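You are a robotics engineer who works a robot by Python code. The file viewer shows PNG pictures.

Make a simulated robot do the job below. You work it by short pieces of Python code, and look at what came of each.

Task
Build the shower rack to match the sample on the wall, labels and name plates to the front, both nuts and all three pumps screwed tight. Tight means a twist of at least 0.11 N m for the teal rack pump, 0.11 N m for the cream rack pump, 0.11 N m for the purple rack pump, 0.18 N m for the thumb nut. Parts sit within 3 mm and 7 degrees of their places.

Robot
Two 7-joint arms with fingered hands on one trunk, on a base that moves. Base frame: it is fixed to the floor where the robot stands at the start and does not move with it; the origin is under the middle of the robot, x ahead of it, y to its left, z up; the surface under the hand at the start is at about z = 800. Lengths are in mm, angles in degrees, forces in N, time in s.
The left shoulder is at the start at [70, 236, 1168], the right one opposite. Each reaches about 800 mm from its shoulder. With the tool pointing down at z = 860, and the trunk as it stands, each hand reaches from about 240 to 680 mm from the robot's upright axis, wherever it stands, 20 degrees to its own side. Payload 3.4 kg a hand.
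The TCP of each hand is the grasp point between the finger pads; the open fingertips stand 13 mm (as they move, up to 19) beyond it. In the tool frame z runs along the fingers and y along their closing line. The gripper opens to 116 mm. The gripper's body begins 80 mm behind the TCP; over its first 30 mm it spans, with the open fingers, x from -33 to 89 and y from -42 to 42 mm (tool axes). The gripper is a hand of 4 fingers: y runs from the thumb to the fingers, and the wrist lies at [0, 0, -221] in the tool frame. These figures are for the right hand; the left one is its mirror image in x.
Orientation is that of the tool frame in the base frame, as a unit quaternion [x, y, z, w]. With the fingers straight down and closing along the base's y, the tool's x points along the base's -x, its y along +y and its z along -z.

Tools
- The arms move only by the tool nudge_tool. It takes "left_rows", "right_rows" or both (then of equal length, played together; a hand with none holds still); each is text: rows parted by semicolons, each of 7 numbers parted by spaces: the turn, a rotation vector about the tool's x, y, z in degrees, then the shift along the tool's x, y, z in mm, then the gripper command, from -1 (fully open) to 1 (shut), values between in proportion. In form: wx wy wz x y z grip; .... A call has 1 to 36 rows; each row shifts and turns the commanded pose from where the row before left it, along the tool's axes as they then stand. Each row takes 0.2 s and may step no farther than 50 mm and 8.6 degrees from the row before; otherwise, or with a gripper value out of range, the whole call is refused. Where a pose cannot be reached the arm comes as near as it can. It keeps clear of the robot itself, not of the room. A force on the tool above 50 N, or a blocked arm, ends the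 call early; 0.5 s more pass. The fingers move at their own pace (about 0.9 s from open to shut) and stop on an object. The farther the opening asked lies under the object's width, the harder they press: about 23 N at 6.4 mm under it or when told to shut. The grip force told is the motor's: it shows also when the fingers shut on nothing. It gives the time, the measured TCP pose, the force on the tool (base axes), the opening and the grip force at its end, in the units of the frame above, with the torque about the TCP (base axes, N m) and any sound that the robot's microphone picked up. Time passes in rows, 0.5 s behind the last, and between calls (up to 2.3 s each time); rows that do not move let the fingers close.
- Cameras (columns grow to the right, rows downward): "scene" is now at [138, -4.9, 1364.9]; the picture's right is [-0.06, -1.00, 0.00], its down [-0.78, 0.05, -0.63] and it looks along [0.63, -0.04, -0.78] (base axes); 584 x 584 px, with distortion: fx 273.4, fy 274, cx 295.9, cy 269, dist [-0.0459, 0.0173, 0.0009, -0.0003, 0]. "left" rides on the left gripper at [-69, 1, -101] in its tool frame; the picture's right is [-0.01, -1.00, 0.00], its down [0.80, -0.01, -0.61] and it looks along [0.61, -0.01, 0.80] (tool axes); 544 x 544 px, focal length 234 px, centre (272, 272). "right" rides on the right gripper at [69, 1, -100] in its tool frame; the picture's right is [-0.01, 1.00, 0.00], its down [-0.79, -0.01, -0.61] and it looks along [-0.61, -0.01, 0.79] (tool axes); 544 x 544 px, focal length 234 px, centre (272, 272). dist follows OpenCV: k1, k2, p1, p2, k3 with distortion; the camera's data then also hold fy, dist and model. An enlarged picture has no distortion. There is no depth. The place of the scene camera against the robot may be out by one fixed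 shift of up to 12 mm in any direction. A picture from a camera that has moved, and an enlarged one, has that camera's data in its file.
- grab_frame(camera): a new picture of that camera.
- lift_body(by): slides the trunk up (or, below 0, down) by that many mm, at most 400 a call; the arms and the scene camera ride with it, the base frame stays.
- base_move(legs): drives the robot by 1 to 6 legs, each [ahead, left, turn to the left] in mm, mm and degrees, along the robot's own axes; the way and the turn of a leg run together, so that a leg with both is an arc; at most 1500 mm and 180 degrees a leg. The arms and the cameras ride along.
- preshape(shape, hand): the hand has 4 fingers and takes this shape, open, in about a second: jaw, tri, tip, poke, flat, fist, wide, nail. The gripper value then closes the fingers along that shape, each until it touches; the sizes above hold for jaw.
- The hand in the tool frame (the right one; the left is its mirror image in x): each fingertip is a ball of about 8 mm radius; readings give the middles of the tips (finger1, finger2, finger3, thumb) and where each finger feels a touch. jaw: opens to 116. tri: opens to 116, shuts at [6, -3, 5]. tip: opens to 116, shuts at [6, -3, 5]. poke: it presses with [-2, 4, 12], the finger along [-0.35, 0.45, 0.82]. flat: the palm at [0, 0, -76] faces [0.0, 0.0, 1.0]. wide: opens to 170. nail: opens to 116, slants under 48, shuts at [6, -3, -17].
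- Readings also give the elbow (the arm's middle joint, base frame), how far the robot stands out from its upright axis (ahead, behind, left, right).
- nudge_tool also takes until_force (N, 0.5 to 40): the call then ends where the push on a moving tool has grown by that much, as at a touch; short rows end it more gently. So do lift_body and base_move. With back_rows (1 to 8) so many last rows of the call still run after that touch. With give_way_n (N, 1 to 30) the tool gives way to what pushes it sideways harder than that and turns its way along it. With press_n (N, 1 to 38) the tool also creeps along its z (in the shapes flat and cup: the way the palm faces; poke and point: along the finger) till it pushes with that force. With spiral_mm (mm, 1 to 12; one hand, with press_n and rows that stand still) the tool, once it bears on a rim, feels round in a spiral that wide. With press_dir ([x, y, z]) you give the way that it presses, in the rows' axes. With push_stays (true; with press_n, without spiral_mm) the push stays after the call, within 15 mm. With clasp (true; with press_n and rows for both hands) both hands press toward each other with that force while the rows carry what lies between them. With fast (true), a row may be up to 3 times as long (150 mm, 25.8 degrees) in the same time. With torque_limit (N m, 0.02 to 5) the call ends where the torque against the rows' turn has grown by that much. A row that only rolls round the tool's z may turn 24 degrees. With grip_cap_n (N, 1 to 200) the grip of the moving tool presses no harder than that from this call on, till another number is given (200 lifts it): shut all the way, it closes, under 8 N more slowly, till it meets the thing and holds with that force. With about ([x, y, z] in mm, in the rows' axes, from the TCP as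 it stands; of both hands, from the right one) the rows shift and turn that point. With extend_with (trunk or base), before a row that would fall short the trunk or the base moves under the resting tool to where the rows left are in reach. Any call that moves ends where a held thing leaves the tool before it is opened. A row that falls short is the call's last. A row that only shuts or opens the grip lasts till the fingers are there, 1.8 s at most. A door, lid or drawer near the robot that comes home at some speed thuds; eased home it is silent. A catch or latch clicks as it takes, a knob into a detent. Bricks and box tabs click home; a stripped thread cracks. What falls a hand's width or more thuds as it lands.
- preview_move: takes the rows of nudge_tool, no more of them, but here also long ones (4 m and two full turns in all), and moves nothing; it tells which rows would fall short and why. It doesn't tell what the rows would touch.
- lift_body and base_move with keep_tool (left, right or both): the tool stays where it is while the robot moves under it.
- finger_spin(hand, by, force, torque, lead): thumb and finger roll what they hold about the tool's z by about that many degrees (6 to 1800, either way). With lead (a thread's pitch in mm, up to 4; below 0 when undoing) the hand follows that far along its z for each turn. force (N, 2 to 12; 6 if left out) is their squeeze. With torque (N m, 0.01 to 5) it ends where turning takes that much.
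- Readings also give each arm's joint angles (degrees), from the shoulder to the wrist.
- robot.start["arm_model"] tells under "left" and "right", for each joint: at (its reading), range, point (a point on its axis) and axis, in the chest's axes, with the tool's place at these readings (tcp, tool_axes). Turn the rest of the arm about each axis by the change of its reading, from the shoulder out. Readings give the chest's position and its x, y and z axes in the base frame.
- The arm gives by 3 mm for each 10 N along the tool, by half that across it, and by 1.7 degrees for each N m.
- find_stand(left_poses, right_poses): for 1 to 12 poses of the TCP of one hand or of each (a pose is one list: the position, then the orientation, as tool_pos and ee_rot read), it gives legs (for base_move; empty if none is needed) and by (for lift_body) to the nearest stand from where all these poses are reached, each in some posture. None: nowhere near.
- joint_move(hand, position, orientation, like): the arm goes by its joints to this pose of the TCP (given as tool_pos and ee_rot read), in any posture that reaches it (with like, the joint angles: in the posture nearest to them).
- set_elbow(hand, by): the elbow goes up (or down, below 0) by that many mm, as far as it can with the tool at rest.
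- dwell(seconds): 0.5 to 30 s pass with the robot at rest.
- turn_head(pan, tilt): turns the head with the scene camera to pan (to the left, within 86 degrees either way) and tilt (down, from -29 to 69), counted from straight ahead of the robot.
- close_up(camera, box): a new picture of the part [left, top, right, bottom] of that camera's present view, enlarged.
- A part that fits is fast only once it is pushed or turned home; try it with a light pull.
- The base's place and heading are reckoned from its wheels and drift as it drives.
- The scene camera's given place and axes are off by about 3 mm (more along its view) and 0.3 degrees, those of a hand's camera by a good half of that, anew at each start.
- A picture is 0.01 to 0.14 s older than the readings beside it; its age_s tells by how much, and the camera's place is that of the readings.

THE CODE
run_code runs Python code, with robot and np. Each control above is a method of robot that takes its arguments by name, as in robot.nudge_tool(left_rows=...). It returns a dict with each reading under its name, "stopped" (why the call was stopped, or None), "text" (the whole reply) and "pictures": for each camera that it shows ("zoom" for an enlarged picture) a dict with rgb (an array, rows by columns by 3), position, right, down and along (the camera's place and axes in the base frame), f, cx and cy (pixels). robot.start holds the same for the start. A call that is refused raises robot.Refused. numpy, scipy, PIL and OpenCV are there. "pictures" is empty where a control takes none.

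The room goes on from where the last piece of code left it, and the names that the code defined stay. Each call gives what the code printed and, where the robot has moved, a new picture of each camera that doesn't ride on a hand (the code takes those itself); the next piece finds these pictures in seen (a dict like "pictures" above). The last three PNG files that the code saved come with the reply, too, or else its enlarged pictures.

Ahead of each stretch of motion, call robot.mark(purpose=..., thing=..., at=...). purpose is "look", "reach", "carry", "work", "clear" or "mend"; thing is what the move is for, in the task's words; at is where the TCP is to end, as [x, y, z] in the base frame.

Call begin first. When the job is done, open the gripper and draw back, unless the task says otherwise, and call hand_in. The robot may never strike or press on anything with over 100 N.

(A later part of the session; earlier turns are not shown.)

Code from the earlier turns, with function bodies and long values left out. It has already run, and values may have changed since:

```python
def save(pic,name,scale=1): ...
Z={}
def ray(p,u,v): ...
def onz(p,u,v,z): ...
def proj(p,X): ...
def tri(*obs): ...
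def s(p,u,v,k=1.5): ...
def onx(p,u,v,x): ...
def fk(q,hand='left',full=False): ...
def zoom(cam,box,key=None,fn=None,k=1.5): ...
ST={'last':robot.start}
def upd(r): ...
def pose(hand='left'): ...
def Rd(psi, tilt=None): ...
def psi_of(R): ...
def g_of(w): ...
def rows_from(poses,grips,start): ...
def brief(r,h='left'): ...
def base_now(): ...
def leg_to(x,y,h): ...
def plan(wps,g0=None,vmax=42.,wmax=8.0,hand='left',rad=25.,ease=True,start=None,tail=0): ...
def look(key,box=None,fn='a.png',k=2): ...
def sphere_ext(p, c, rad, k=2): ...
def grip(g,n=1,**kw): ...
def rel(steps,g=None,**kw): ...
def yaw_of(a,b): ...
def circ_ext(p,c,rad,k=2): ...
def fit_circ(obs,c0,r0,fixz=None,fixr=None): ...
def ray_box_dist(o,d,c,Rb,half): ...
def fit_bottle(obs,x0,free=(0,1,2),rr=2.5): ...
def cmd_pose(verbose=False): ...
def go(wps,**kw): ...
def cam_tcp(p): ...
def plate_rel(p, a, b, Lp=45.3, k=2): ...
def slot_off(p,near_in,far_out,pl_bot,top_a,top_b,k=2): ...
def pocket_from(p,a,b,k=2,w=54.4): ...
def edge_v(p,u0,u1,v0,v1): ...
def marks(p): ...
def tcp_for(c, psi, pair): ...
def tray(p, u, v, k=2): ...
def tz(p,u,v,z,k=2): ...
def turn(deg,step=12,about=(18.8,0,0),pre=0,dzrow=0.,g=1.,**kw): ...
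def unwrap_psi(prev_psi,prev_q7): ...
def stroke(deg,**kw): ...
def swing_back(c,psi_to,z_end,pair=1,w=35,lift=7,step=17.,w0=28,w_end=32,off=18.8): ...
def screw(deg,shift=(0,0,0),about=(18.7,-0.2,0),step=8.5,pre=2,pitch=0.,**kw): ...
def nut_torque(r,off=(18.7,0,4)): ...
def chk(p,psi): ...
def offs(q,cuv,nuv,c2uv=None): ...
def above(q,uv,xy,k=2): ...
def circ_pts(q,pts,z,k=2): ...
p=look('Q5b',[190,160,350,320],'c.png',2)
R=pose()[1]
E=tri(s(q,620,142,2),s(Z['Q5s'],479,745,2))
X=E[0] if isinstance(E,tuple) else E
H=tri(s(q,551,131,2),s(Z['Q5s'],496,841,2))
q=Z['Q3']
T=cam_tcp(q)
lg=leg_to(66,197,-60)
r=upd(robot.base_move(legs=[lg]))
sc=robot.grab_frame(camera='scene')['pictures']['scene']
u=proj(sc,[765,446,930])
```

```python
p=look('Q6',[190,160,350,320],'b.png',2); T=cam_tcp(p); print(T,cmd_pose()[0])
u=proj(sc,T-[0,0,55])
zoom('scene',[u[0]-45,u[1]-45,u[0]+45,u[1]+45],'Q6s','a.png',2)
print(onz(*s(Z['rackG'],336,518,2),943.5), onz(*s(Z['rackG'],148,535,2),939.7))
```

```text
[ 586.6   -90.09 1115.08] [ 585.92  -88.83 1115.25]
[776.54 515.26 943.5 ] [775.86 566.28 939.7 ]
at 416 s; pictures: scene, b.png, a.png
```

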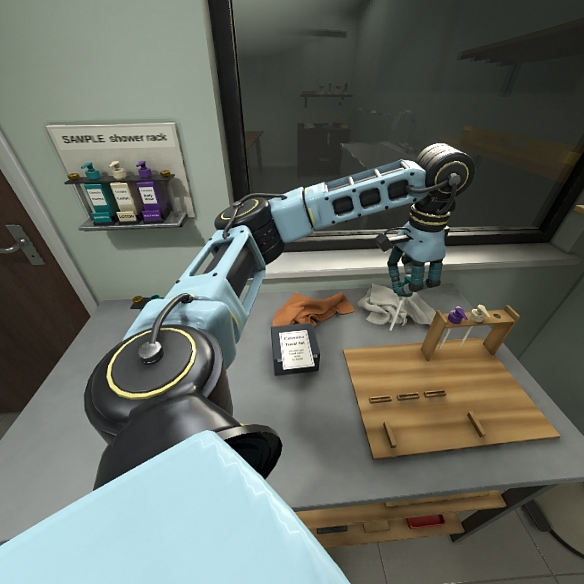

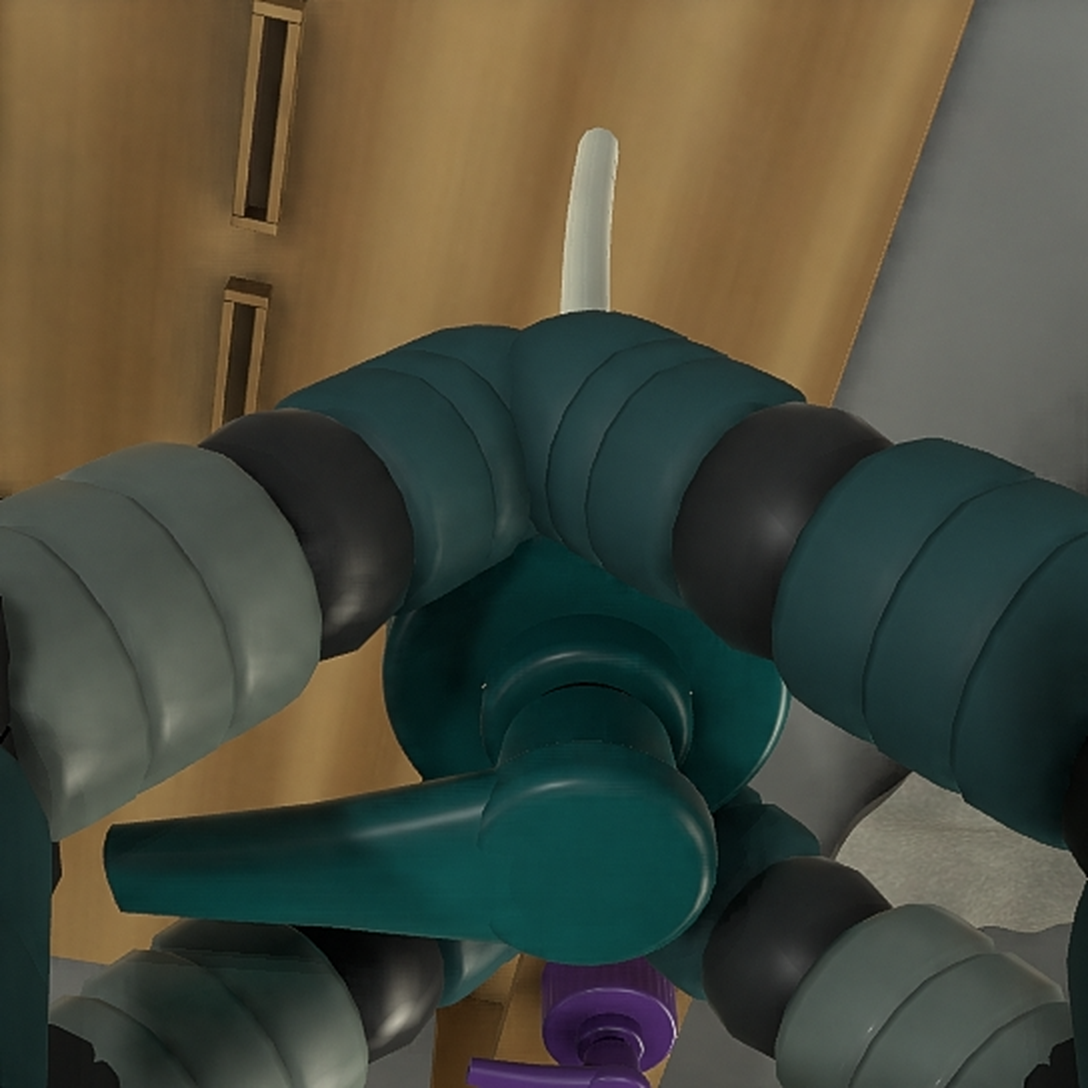

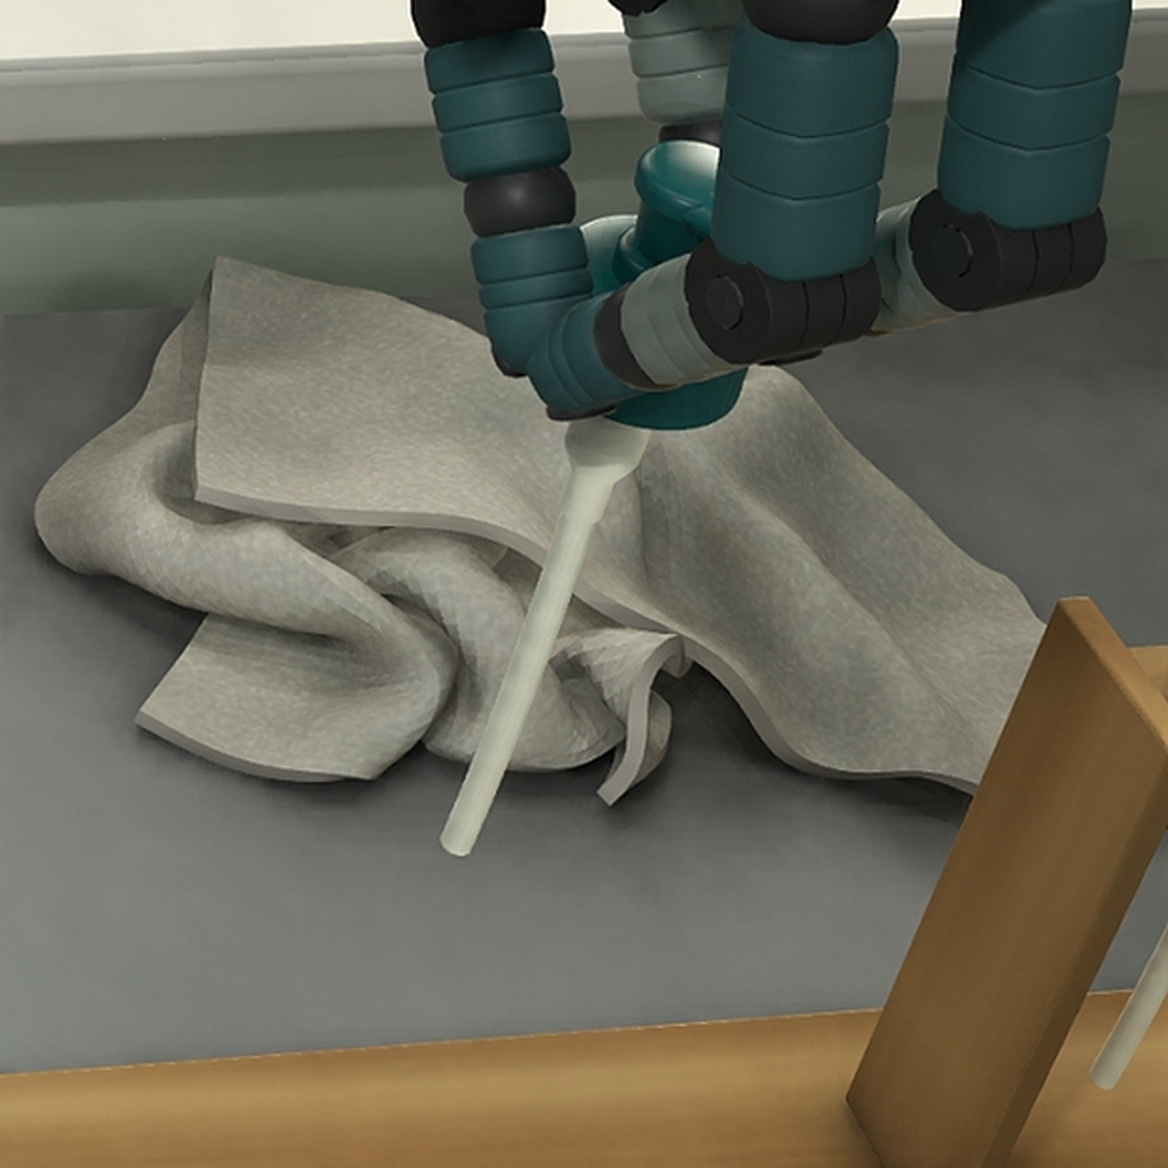

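```python
ps=246
off=Rd(ps).apply([-4.5,-5.0,0])[:2]; tgt=np.array([773,515.])-off; print(tgt)
wps=[((690,250,1112),185,None),((tgt[0]-6,tgt[1]-20,1108),240,None),((tgt[0],tgt[1],1095),ps,None)]
go(wps,rad=40,preview=True)
chk([773,515,946],ps); chk([773,515,946],100)
```

```text
[779.4  517.08]
19 rows: every row is in reach
left fingertips at the last pose, as now bent (base frame): [[778.0, 497.0, 1092.0], [792.0, 533.0, 1093.0], [782.0, 537.0, 1092.0], [771.0, 499.0, 1094.0]]
[773, 515, 946] 246 every row is in reach
left fingertips at the last pose, as now bent (base frame): [[771.0, 495.0, 943.0], [786.0, 531.0, 944.0], [775.0, 535.0, 943.0], [765.0, 497.0, 945.0]]
[773, 515, 946] 100 every row is in reach
left fingertips at the last pose, as now bent (base frame): [[764.0, 533.0, 943.0], [772.0, 496.0, 944.0], [784.0, 498.0, 943.0], [771.0, 535.0, 945.0]]
at 416 s; pictures: scene
```

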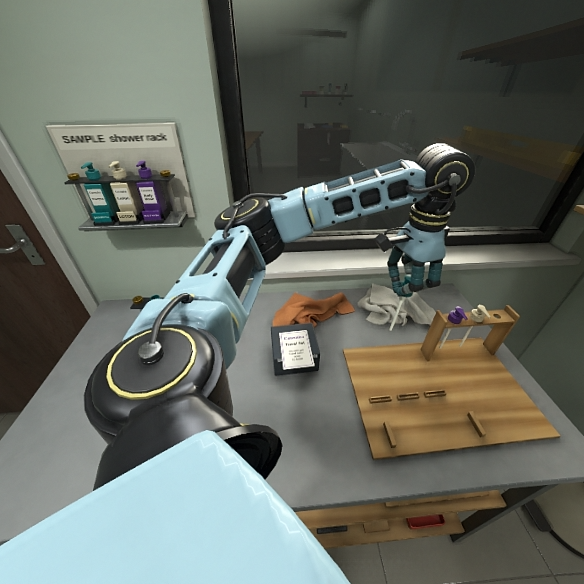

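```python
r=go(wps,rad=40,tail=1); print(r['left_fingertips'])
p=look('Q7',None,'a.png',2)
p=look('Q7z',[215,120,335,240],'b.png',2); T=cam_tcp(p); print(T,cmd_pose()[0])
sc=robot.grab_frame(camera='scene')['pictures']['scene']; u=proj(sc,[773,515,975])
zoom('scene',[u[0]-30,u[1]-30,u[0]+30,u[1]+30],'Q7s','c.png',2)
```

```text
t 421.3 stop: None | pos [ 780.8  517.2 1095.8] psi -114.1 z [-0.001, 0.002, -1.0] F [0.3, -0.7, 0.2] M [0.04, 0.0, 0.01] w 0.1 gf 16.4 q [70.8, 117.0, -71.3, 48.1, -84.6, 96.7, 148.6]
   > left_touch: [[-16.4, 4.6, 2.5], [16.3, -1.2, 0.2], -, -]
   > left joints allow a turn about the tool's z of: [320.0, -20.0]
[[-19.4, 6.3, 4.6], [19.4, -1.3, -0.2], [19.1, -7.3, 3.6], [-20.4, 0.1, 1.5]]
[ 781.68  517.94 1093.98] [ 780.37  516.94 1095.32]
at 421 s; pictures: scene, a.png, b.png, c.png
```

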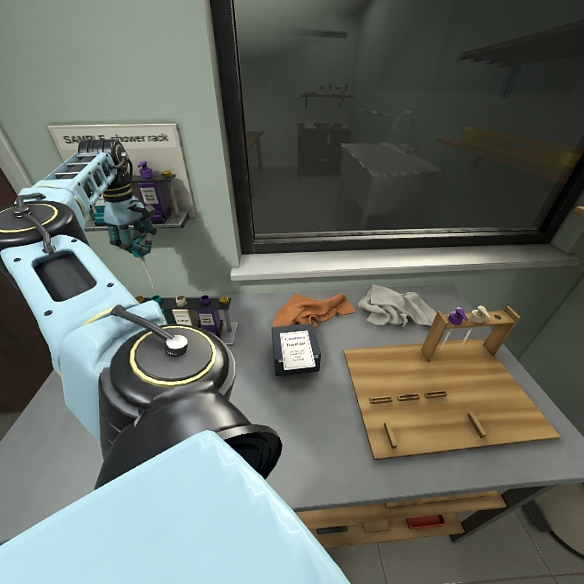

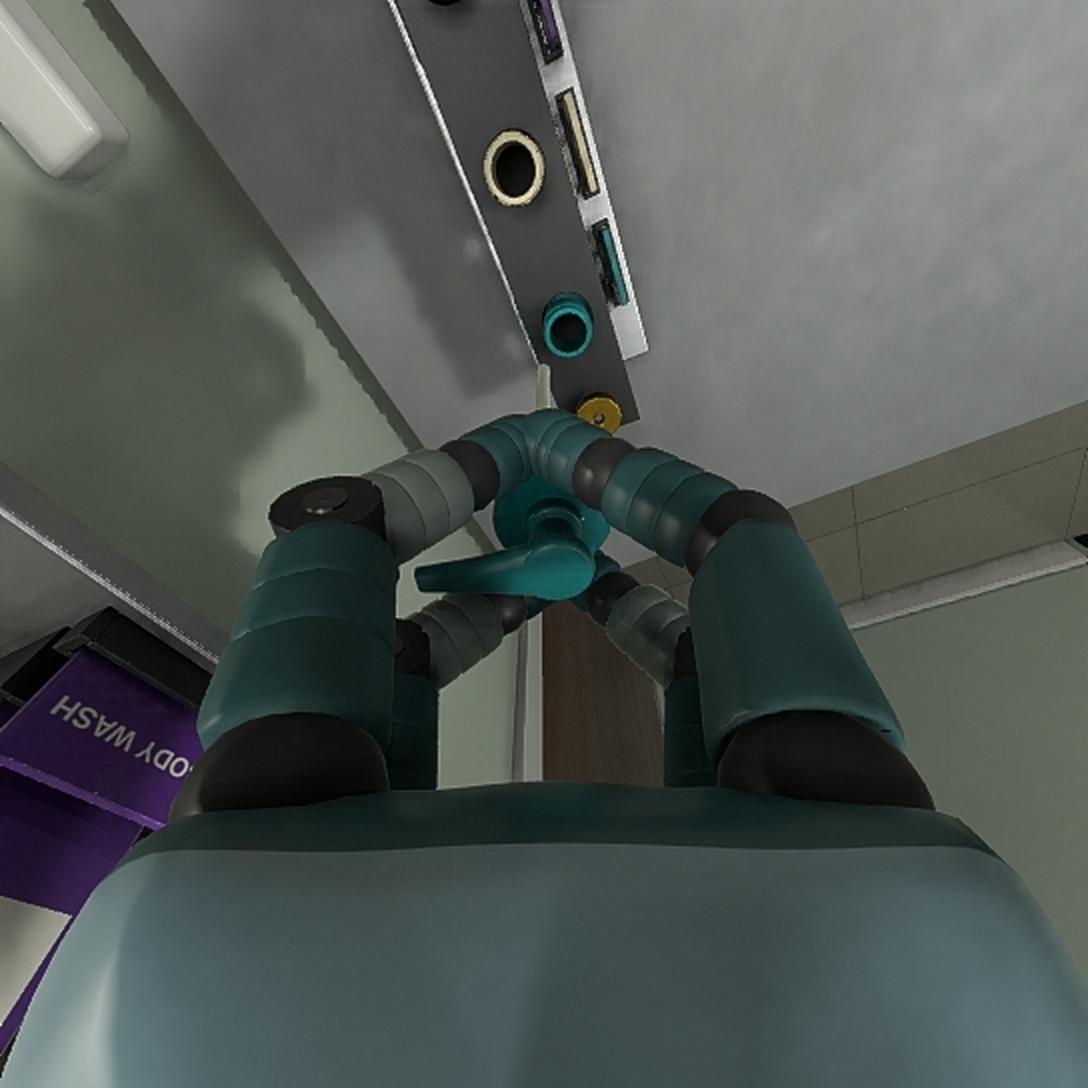

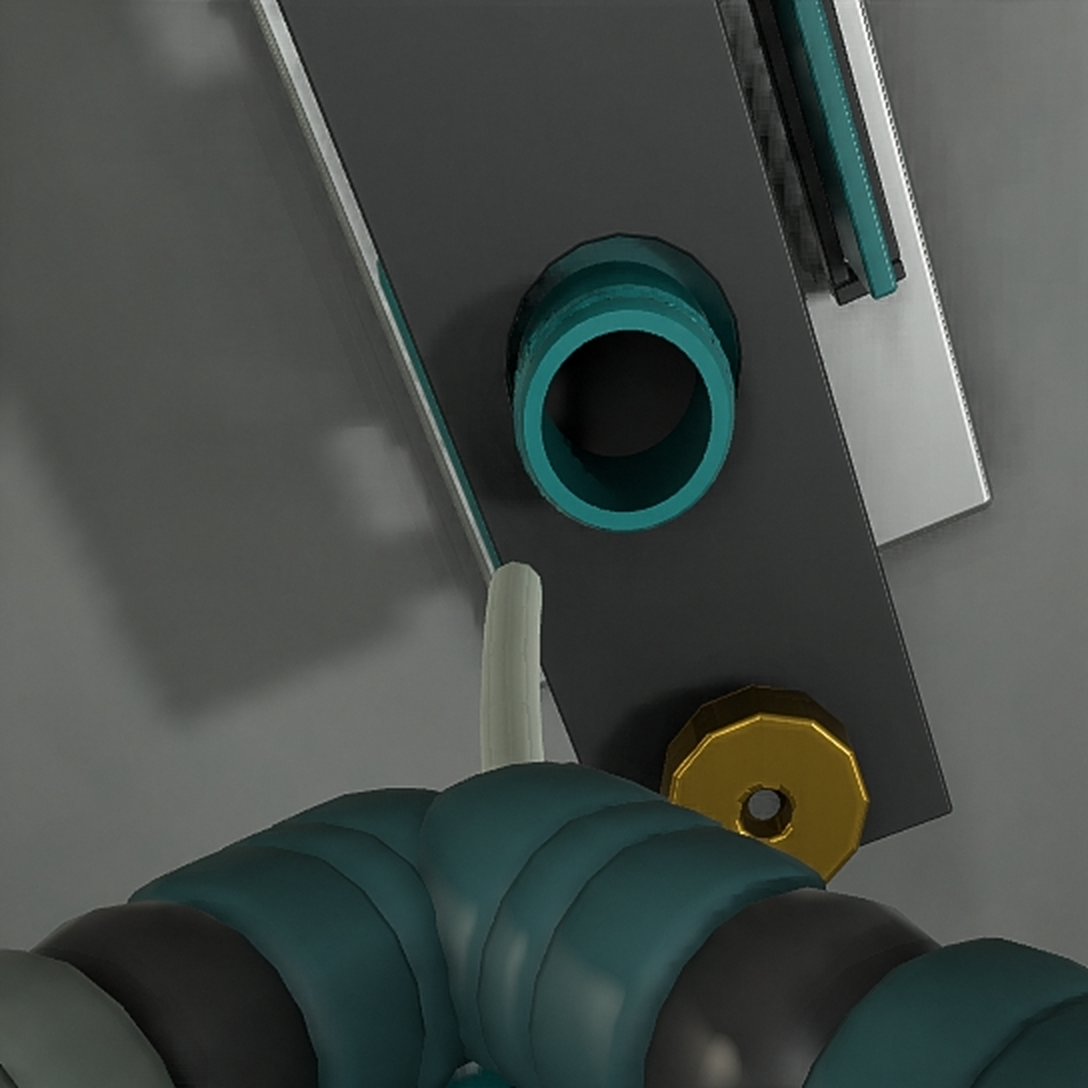

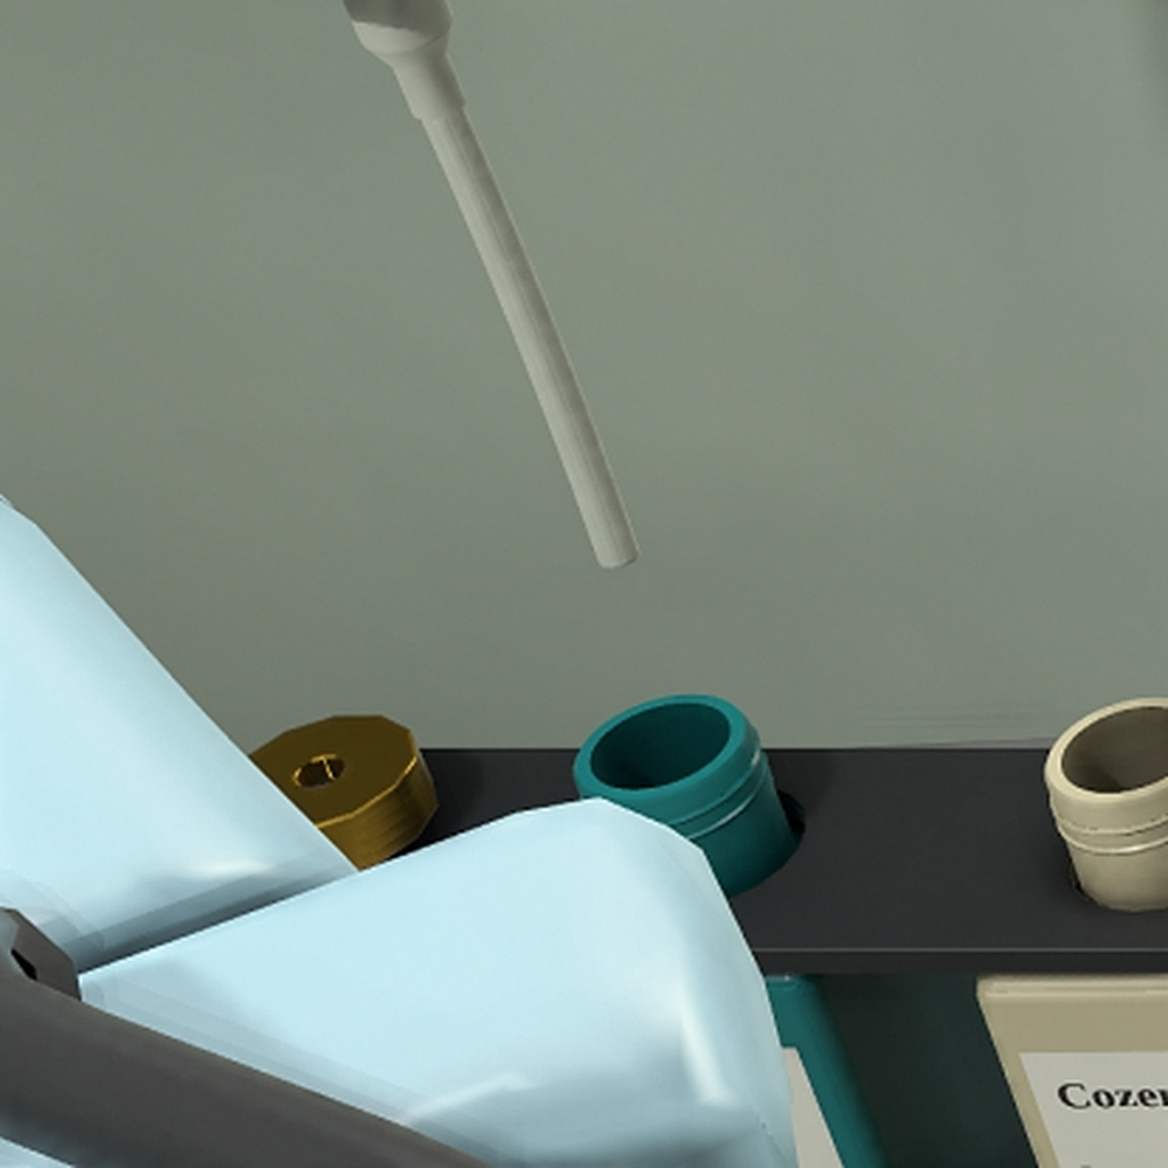

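```python
q=Z['Q7z']; T=cam_tcp(q); R=pose()[1]
neck=fit_circ([(q,(542,713,330,512),2)],[770,515,943.5],9.4,fixz=943.5); print('neck',neck)
print('neck tri',tri(s(q,627,422,2),s(Z['Q7s'],660,747,2)))
E=tri(s(q,516,587,2),s(Z['Q7s'],618,557,2)); print('tube end',E,R.inv().apply(E[0]-T))
p=look('Q7b',[190,160,350,320],'b.png',2)
print('nut',onz(*s(q,767,811,2),939.7),'cream',onz(*s(Z['Q7'],514,170,2),943.5))
```

```text
neck (array([766.75, 512.44, 943.5 ]), 9.45, array([ 0.02, -0.02, -0.02,  0.02]))
neck tri (array([766.56, 510.35, 950.42]), [0.38, 0.38])
tube end (array([781.6 , 514.94, 974.06]), [0.39, 0.39]) [ -2.9    1.35 119.91]
nut [767.82 562.63 939.7 ] cream [763.91 443.63 943.5 ]
at 421 s; pictures: b.png
```

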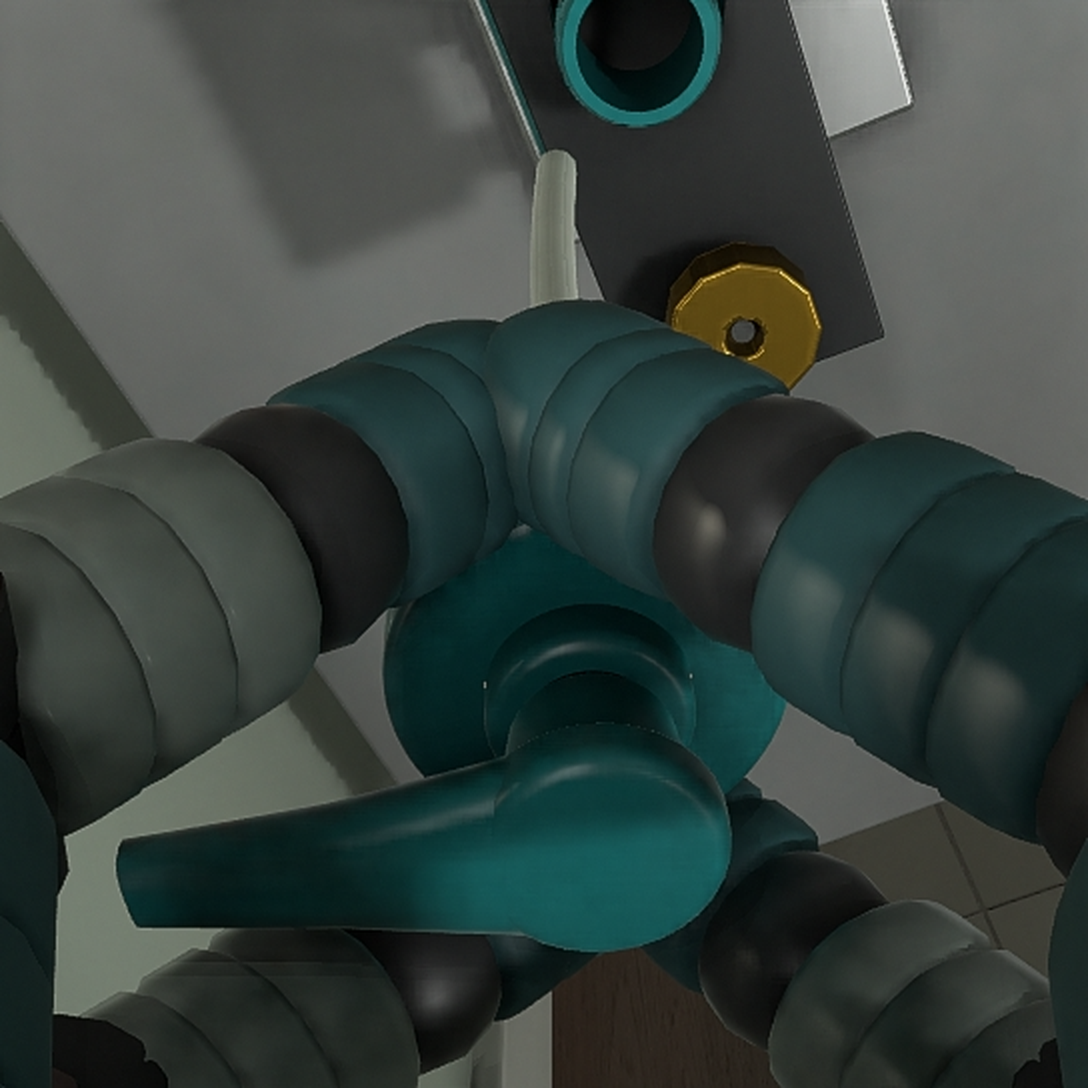

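```python
robot.mark(purpose='carry',thing='teal rack pump',at=[768.3,512.1,950])
r=go([((767.0,512.5,1082),ps,None),((767.5,512.4,1060),ps,None),((768.2,512.1,1000),ps,None)],rad=6,vmax=16); print(r['left_fingertips'])
p=look('Q8',[190,160,350,320],'b.png',2); T=cam_tcp(p); print(T,cmd_pose()[0])
zoom('scene',[u[0]-30,u[1]-25,u[0]+30,u[1]+35],'Q8s','c.png',2)
```

```text
t 423.3 stop: None | pos [ 768.8  512.9 1000.8] psi -114.1 z [-0.003, 0.001, -1.0] F [-0.4, 0.4, -0.7] M [0.04, -0.03, 0.03] w 0.1 gf 16.0 q [82.1, 121.0, -93.0, 58.8, -81.4, 83.7, 152.9]
   > left_touch: [[-16.0, 4.4, 3.3], -, -, -]
   > left joints allow a turn about the tool's z of: [320.0, -20.0]
[[-19.4, 6.3, 4.6], [19.4, -1.3, -0.2], [19.1, -7.3, 3.6], [-20.4, 0.1, 1.5]]
[767.41 512.53 999.06] [768.22 512.22 999.81]
at 423 s; pictures: scene, b.png, c.png
```

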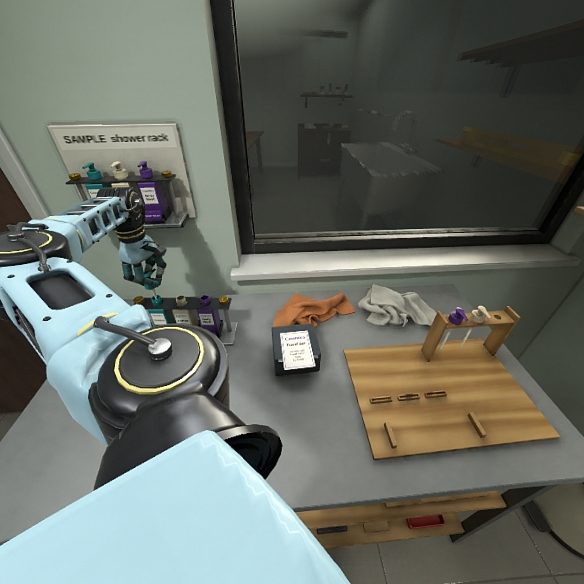

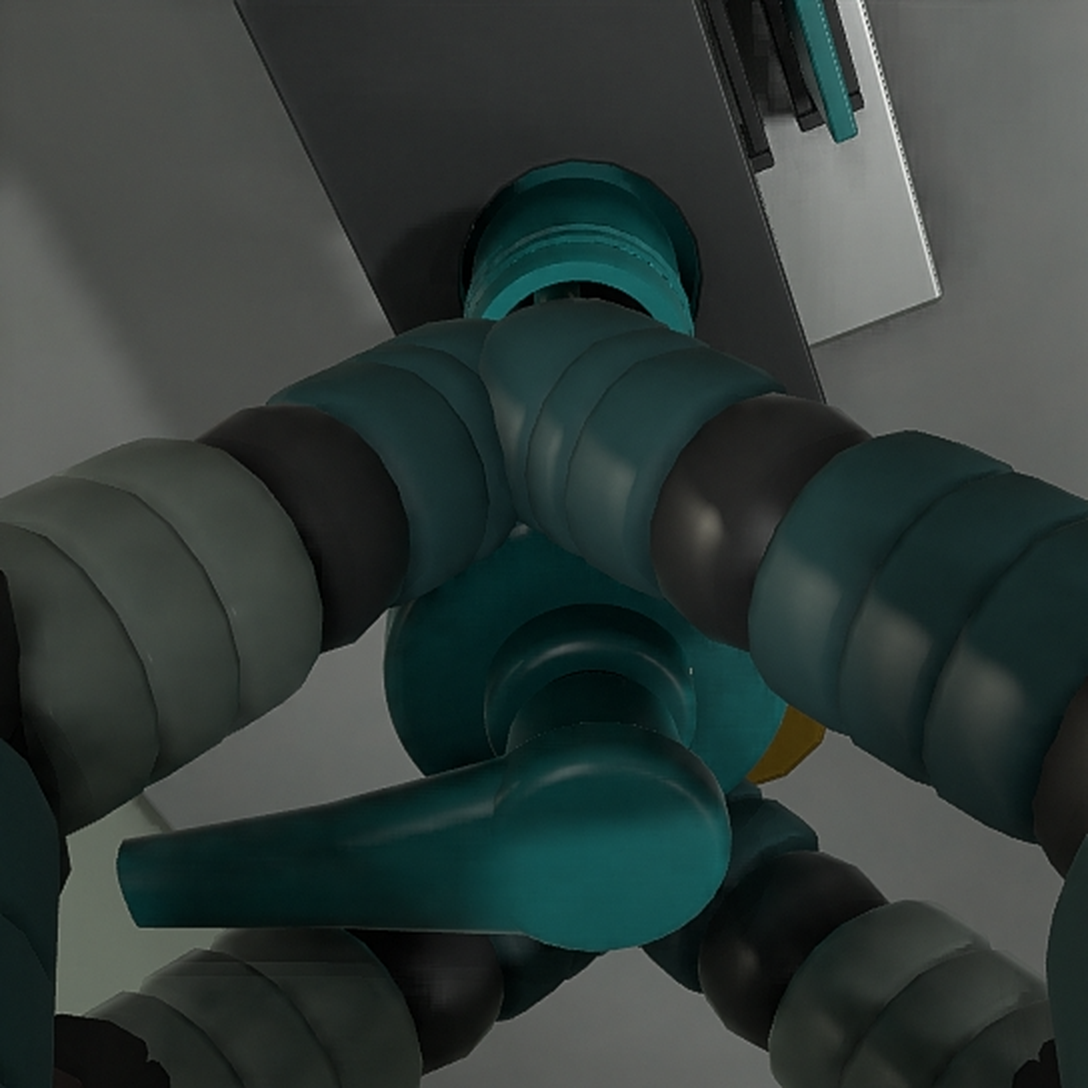

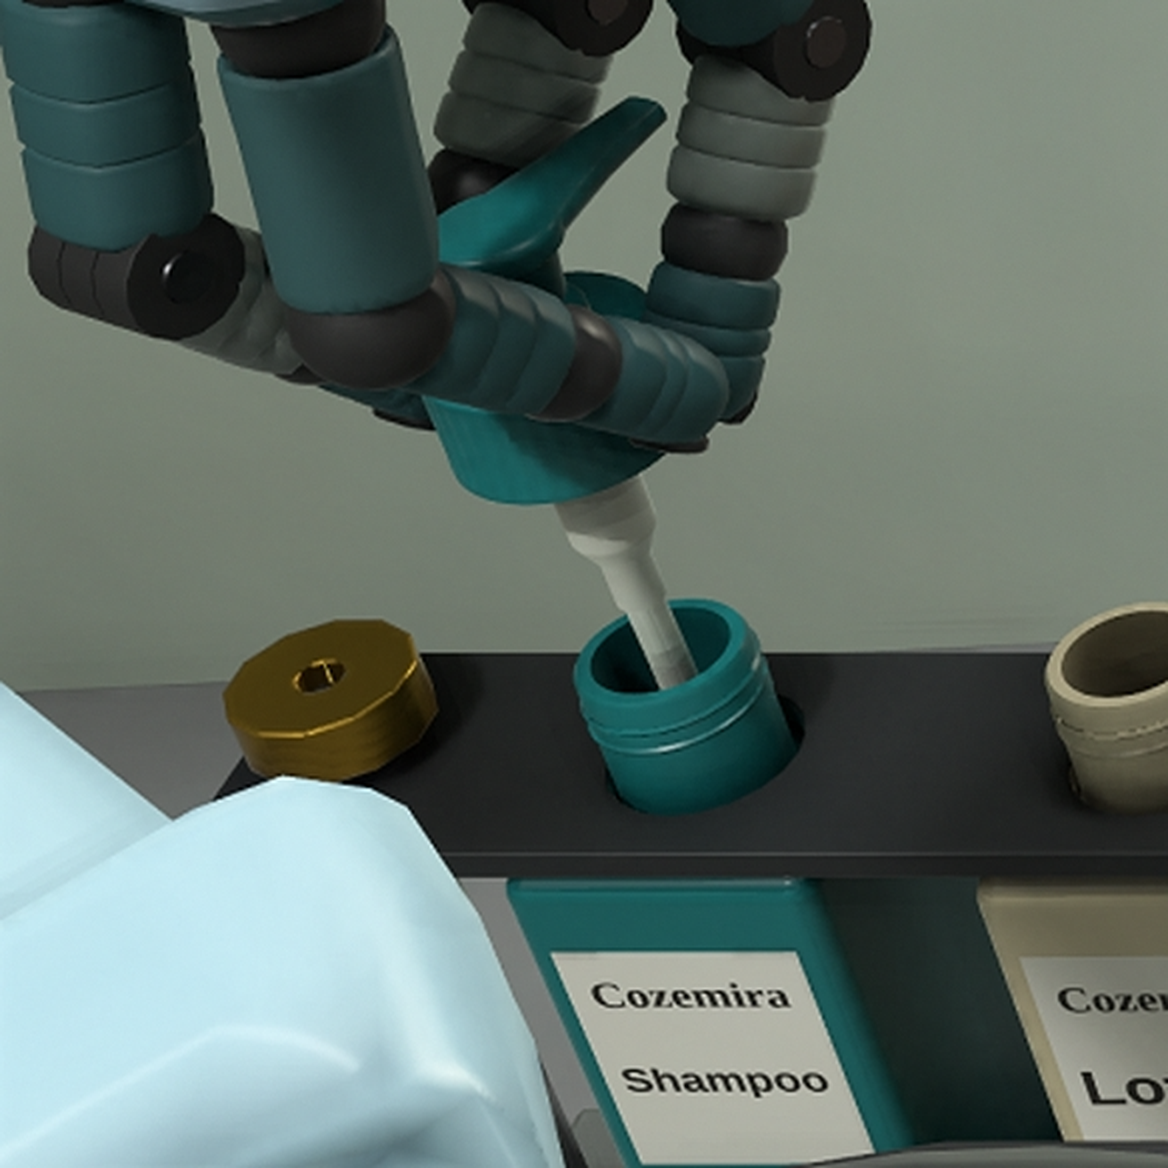

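```python
r=rel([(-0.2,0,-5)]+[(0,0,-5)]*6+[(0,0,-2.5)]*7,until_force=3); print(r['left_fingertips'])
p=look('Q9',[190,160,350,320],'b.png',2); T=cam_tcp(p); print(T,cmd_pose()[0])
zoom('scene',[u[0]-30,u[1]-25,u[0]+30,u[1]+35],'Q9s','c.png',2)
```

```text
t 426.8 stop: stopped in row 14 (left hand): the force on the tool changed by as much as was asked; the commanded pose now lies on the row's line, as far along as the tool got | pos [768.  512.5 950.6] psi -114.1 z [-0.001, 0.002, -1.0] F [0.1, 0.0, -0.3] M [0.02, 0.01, 0.0] w 0.1 gf 19.7 q [86.4, 119.4, -103.2, 57.4, -79.5, 77.2, 152.3]
   > left_touch: [[-16.2, 3.7, 2.7], -, -, -]
   > left joints allow a turn about the tool's z of: [320.0, -20.0]
   > stopped in row 14 (left hand): the force on the tool changed by as much as was asked; the commanded pose now lies on the row's line, as far along as the tool got
[[-19.4, 6.3, 4.6], [19.4, -1.3, -0.2], [19.1, -7.3, 3.6], [-20.4, 0.1, 1.5]]
[768.78 512.34 950.28] [768.   512.22 950.68]
at 427 s; pictures: scene, b.png, c.png
```

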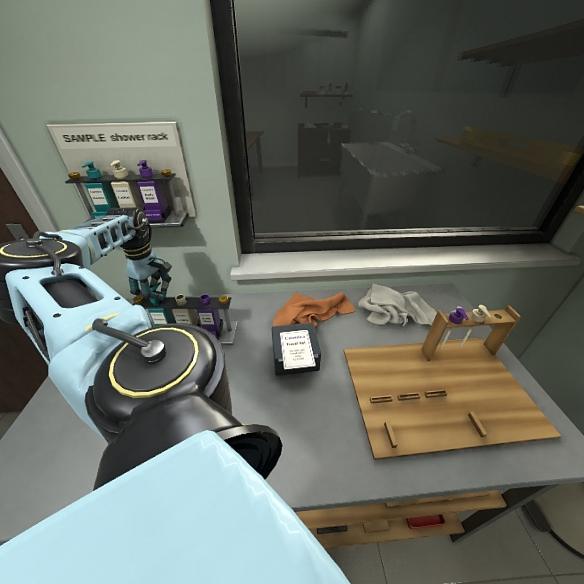

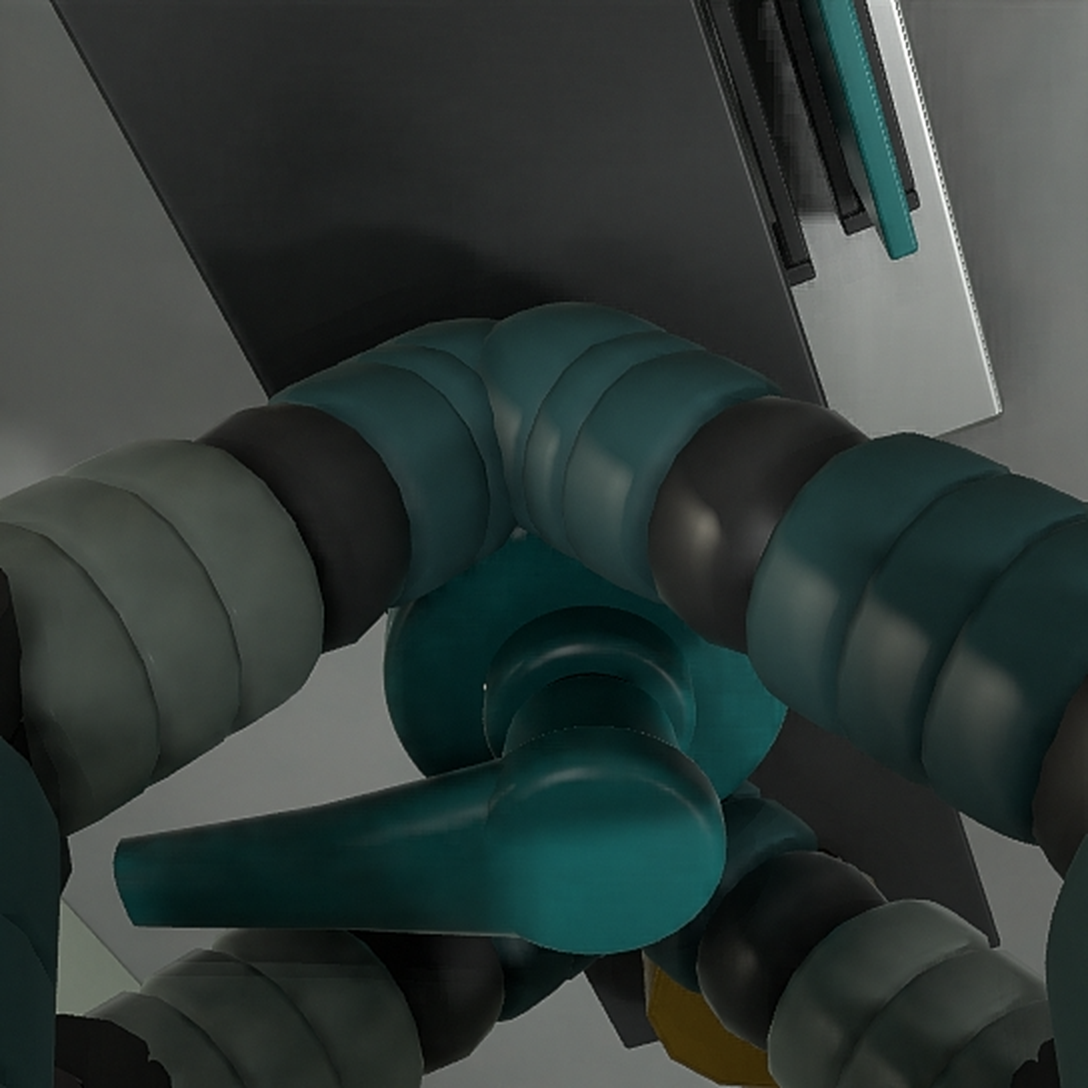

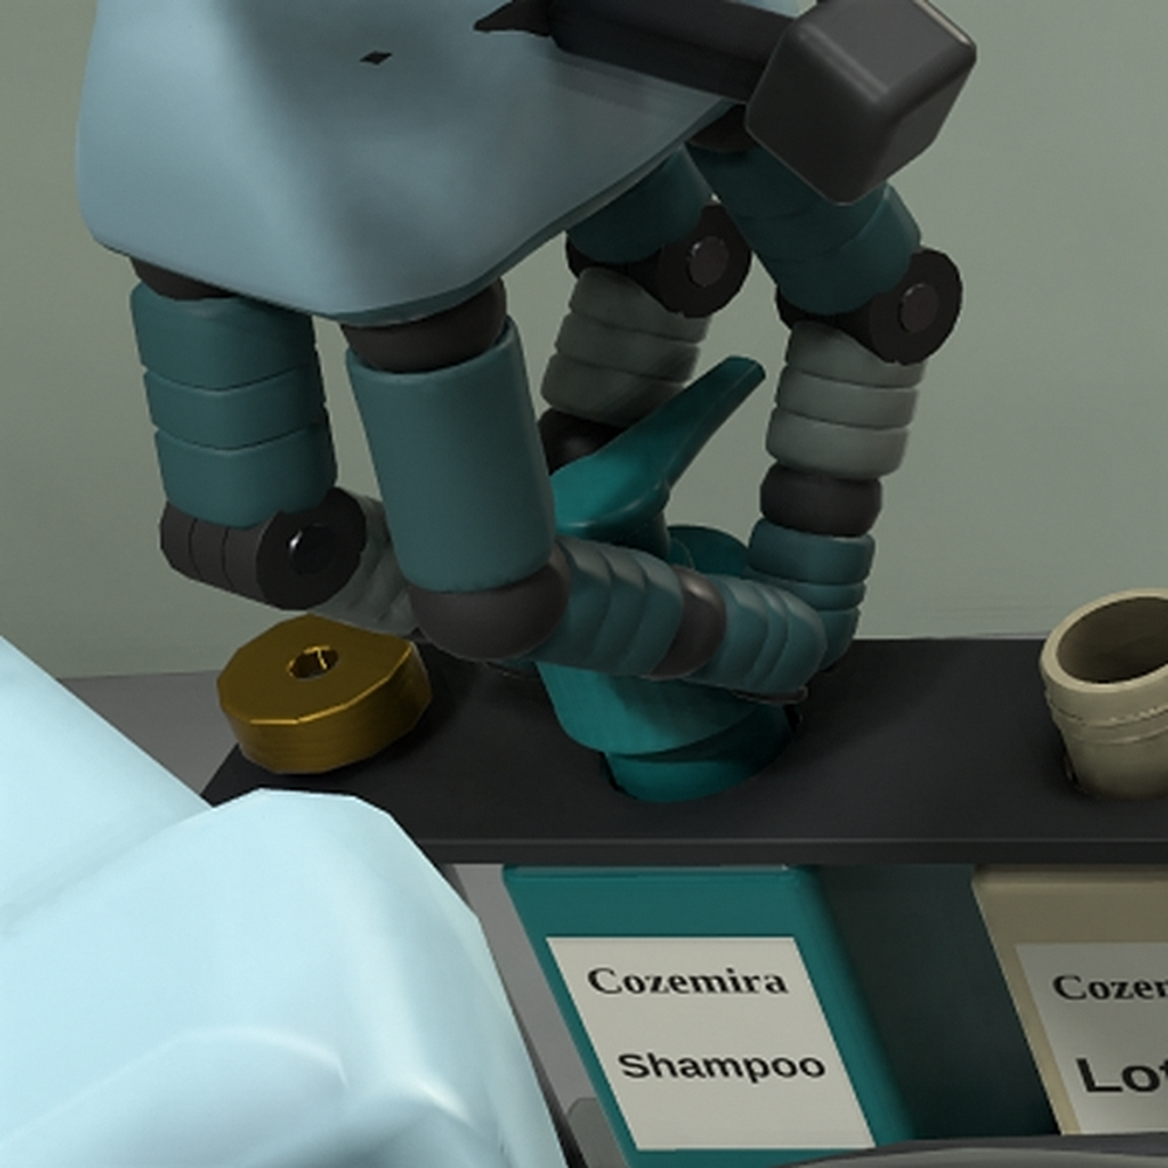

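```python
robot.mark(purpose='work',thing='teal rack pump',at=[766,513,947])
r=screw(304,about=(-0.5,-1.9,0),step=8.5,pre=0,press_n=3,torque_limit=0.17)
p=look('Q10',[190,160,350,320],'b.png',2); T=cam_tcp(p); print(T,cmd_pose()[0])
zoom('scene',[u[0]-30,u[1]-25,u[0]+30,u[1]+35],'Q10s','c.png',2)
```

```text
t 434.7 stop: None | pos [767.4 514.  946.8] psi -57.7 z [0.004, 0.003, -1.0] F [1.0, -1.3, 2.3] M [-0.02, -0.02, 0.07] w 0.1 gf 16.0 q [84.3, 119.4, -103.9, 57.6, -77.3, 75.3, -151.6]
   > left_touch: [[-16.3, 4.7, 3.1], -, -, -]
   > left joints allow a turn about the tool's z of: [20.0, -330.0]
psi -57.74201278279466 [[-19.4, 6.3, 4.6], [19.4, -1.3, -0.2], [19.1, -7.3, 3.6], [-21.0, 1.1, 0.6]]
[766.63 514.74 948.31] [767.37 514.31 946.52]
at 435 s; pictures: scene, b.png, c.png
```

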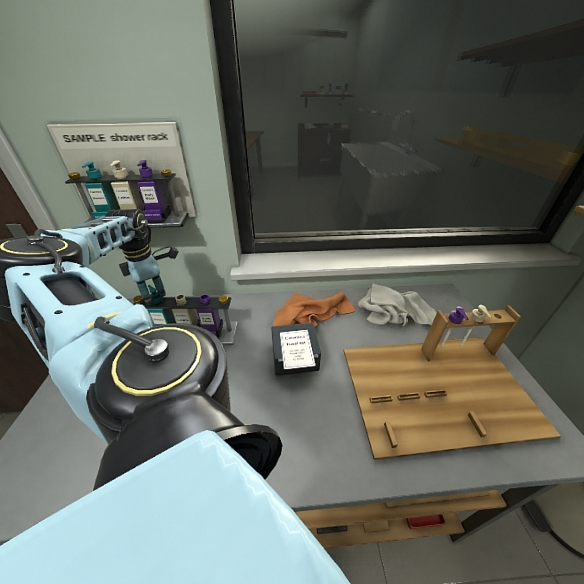

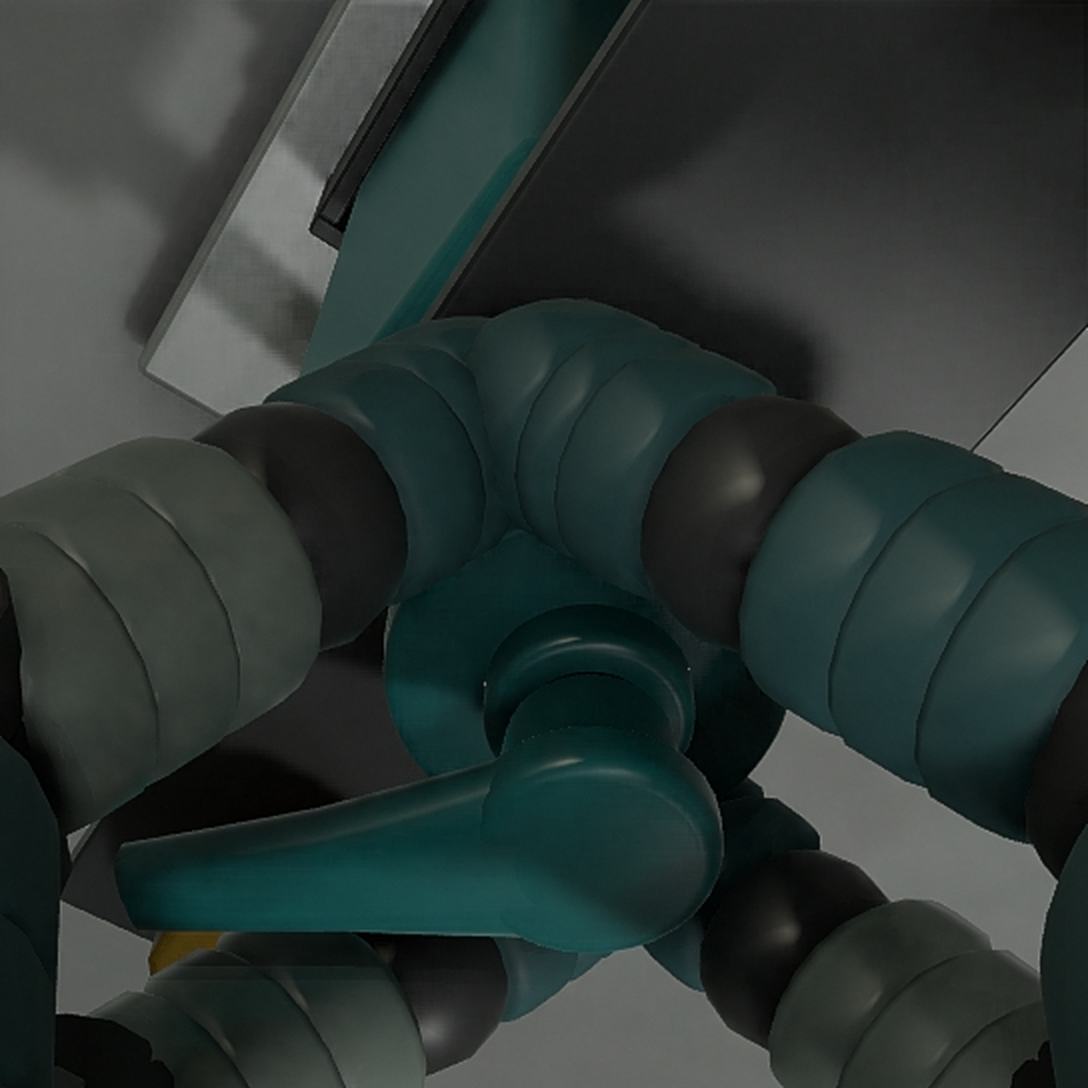

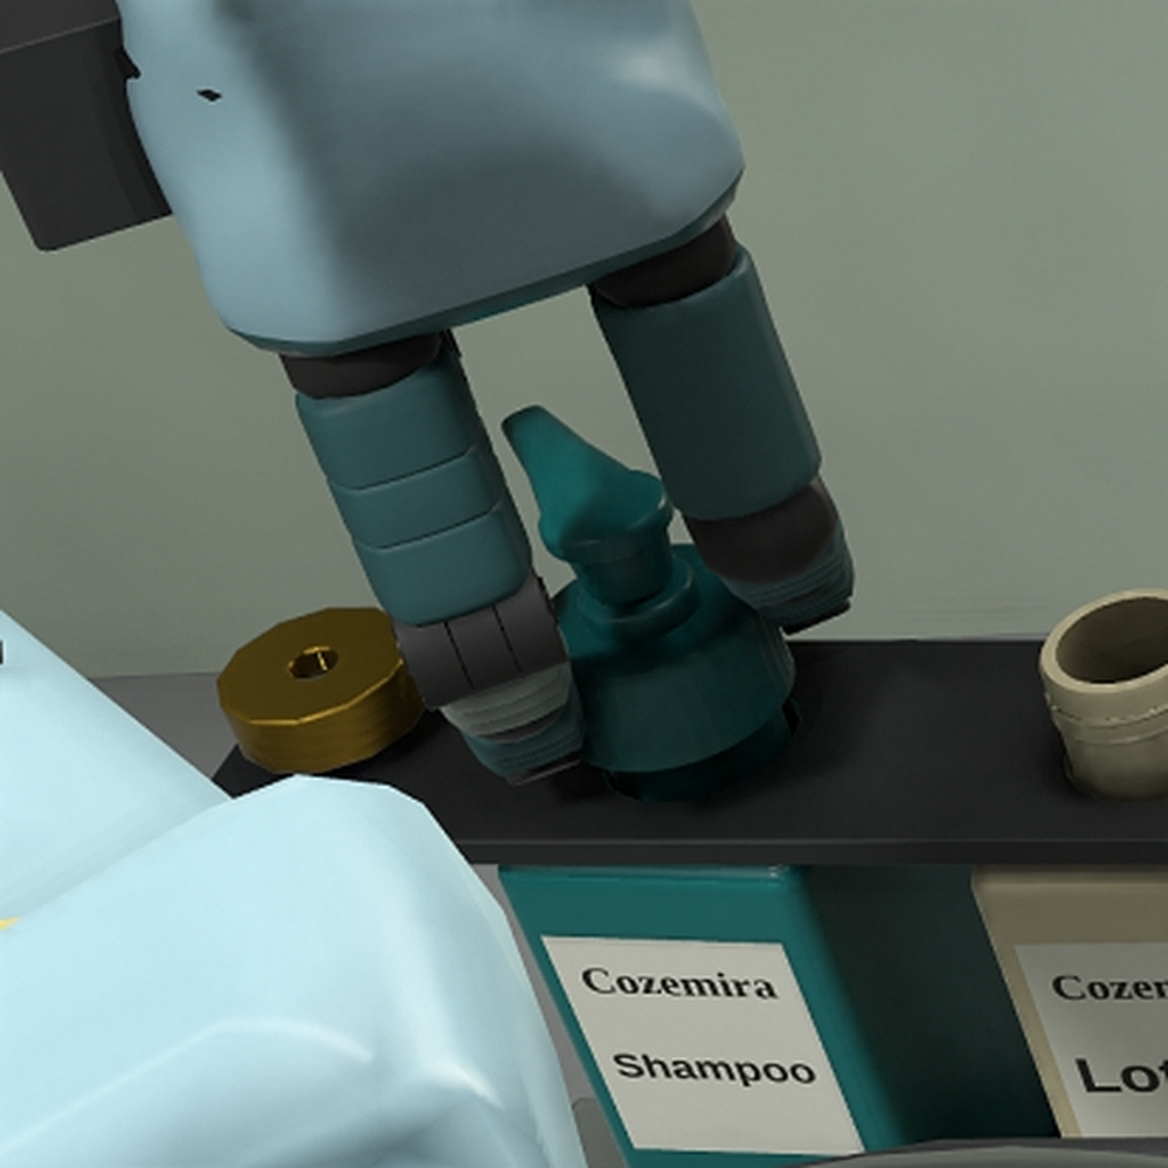

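```python
def tx(p,u,v,x,k=2):
    o,d=tray(p,u,v,k); return o+d*(x-o[0])/d[0]
for key,cap,edge in (('Q7',(327,498),(270,520)),('N11',(330,497),(273,518)),('M5',(273,507),(214,528)),('Q1',(250,512),(189,533)),('M1',(235,516),(171,535))):
    print(key,[tx(Z[key],*cap,x) for x in (-28,-30)])
# second joint (dark ball) of finger1 and the thumb, centre plane x=-19.3
print(tx(Z['Q7'],470,470,-19.3),tx(Z['Q7'],600,467,-19.3),tx(Z['Q7'],748,527,-19.3),tx(Z['Q7'],793,525,-19.3))
print(tx(Z['Q1'],398,475,-19.3),tx(Z['Q1'],690,477,-19.3),tx(Z['Q1'],835,540,-19.3),tx(Z['Q1'],885,545,-19.3))
save(Z['S16'],'a.png',1.5); save(Z['N10s'],'b.png',1.5)
```

```text
Q7 [array([-28.  ,  36.89, -34.81]), array([-30.  ,  35.14, -38.04])]
N11 [array([-28.  ,  36.01, -34.81]), array([-30.  ,  34.3 , -38.04])]
M5 [array([-28.  ,  44.23, -37.9 ]), array([-30.  ,  42.13, -40.98])]
Q1 [array([-28.  ,  47.15, -39.37]), array([-30.  ,  44.9 , -42.38])]
M1 [array([-28.  ,  48.41, -40.58]), array([-30.  ,  46.1 , -43.53])]
[-19.3   17.37  -8.54] [-19.3  -11.66  -6.63] [-19.3  -37.07 -29.78] [-19.3  -45.78 -29.01]
[-19.3   32.42 -11.38] [-19.3  -31.03 -11.19] [-19.3  -51.48 -33.84] [-19.3  -59.69 -35.21]
at 435 s; pictures: a.png, b.png
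```

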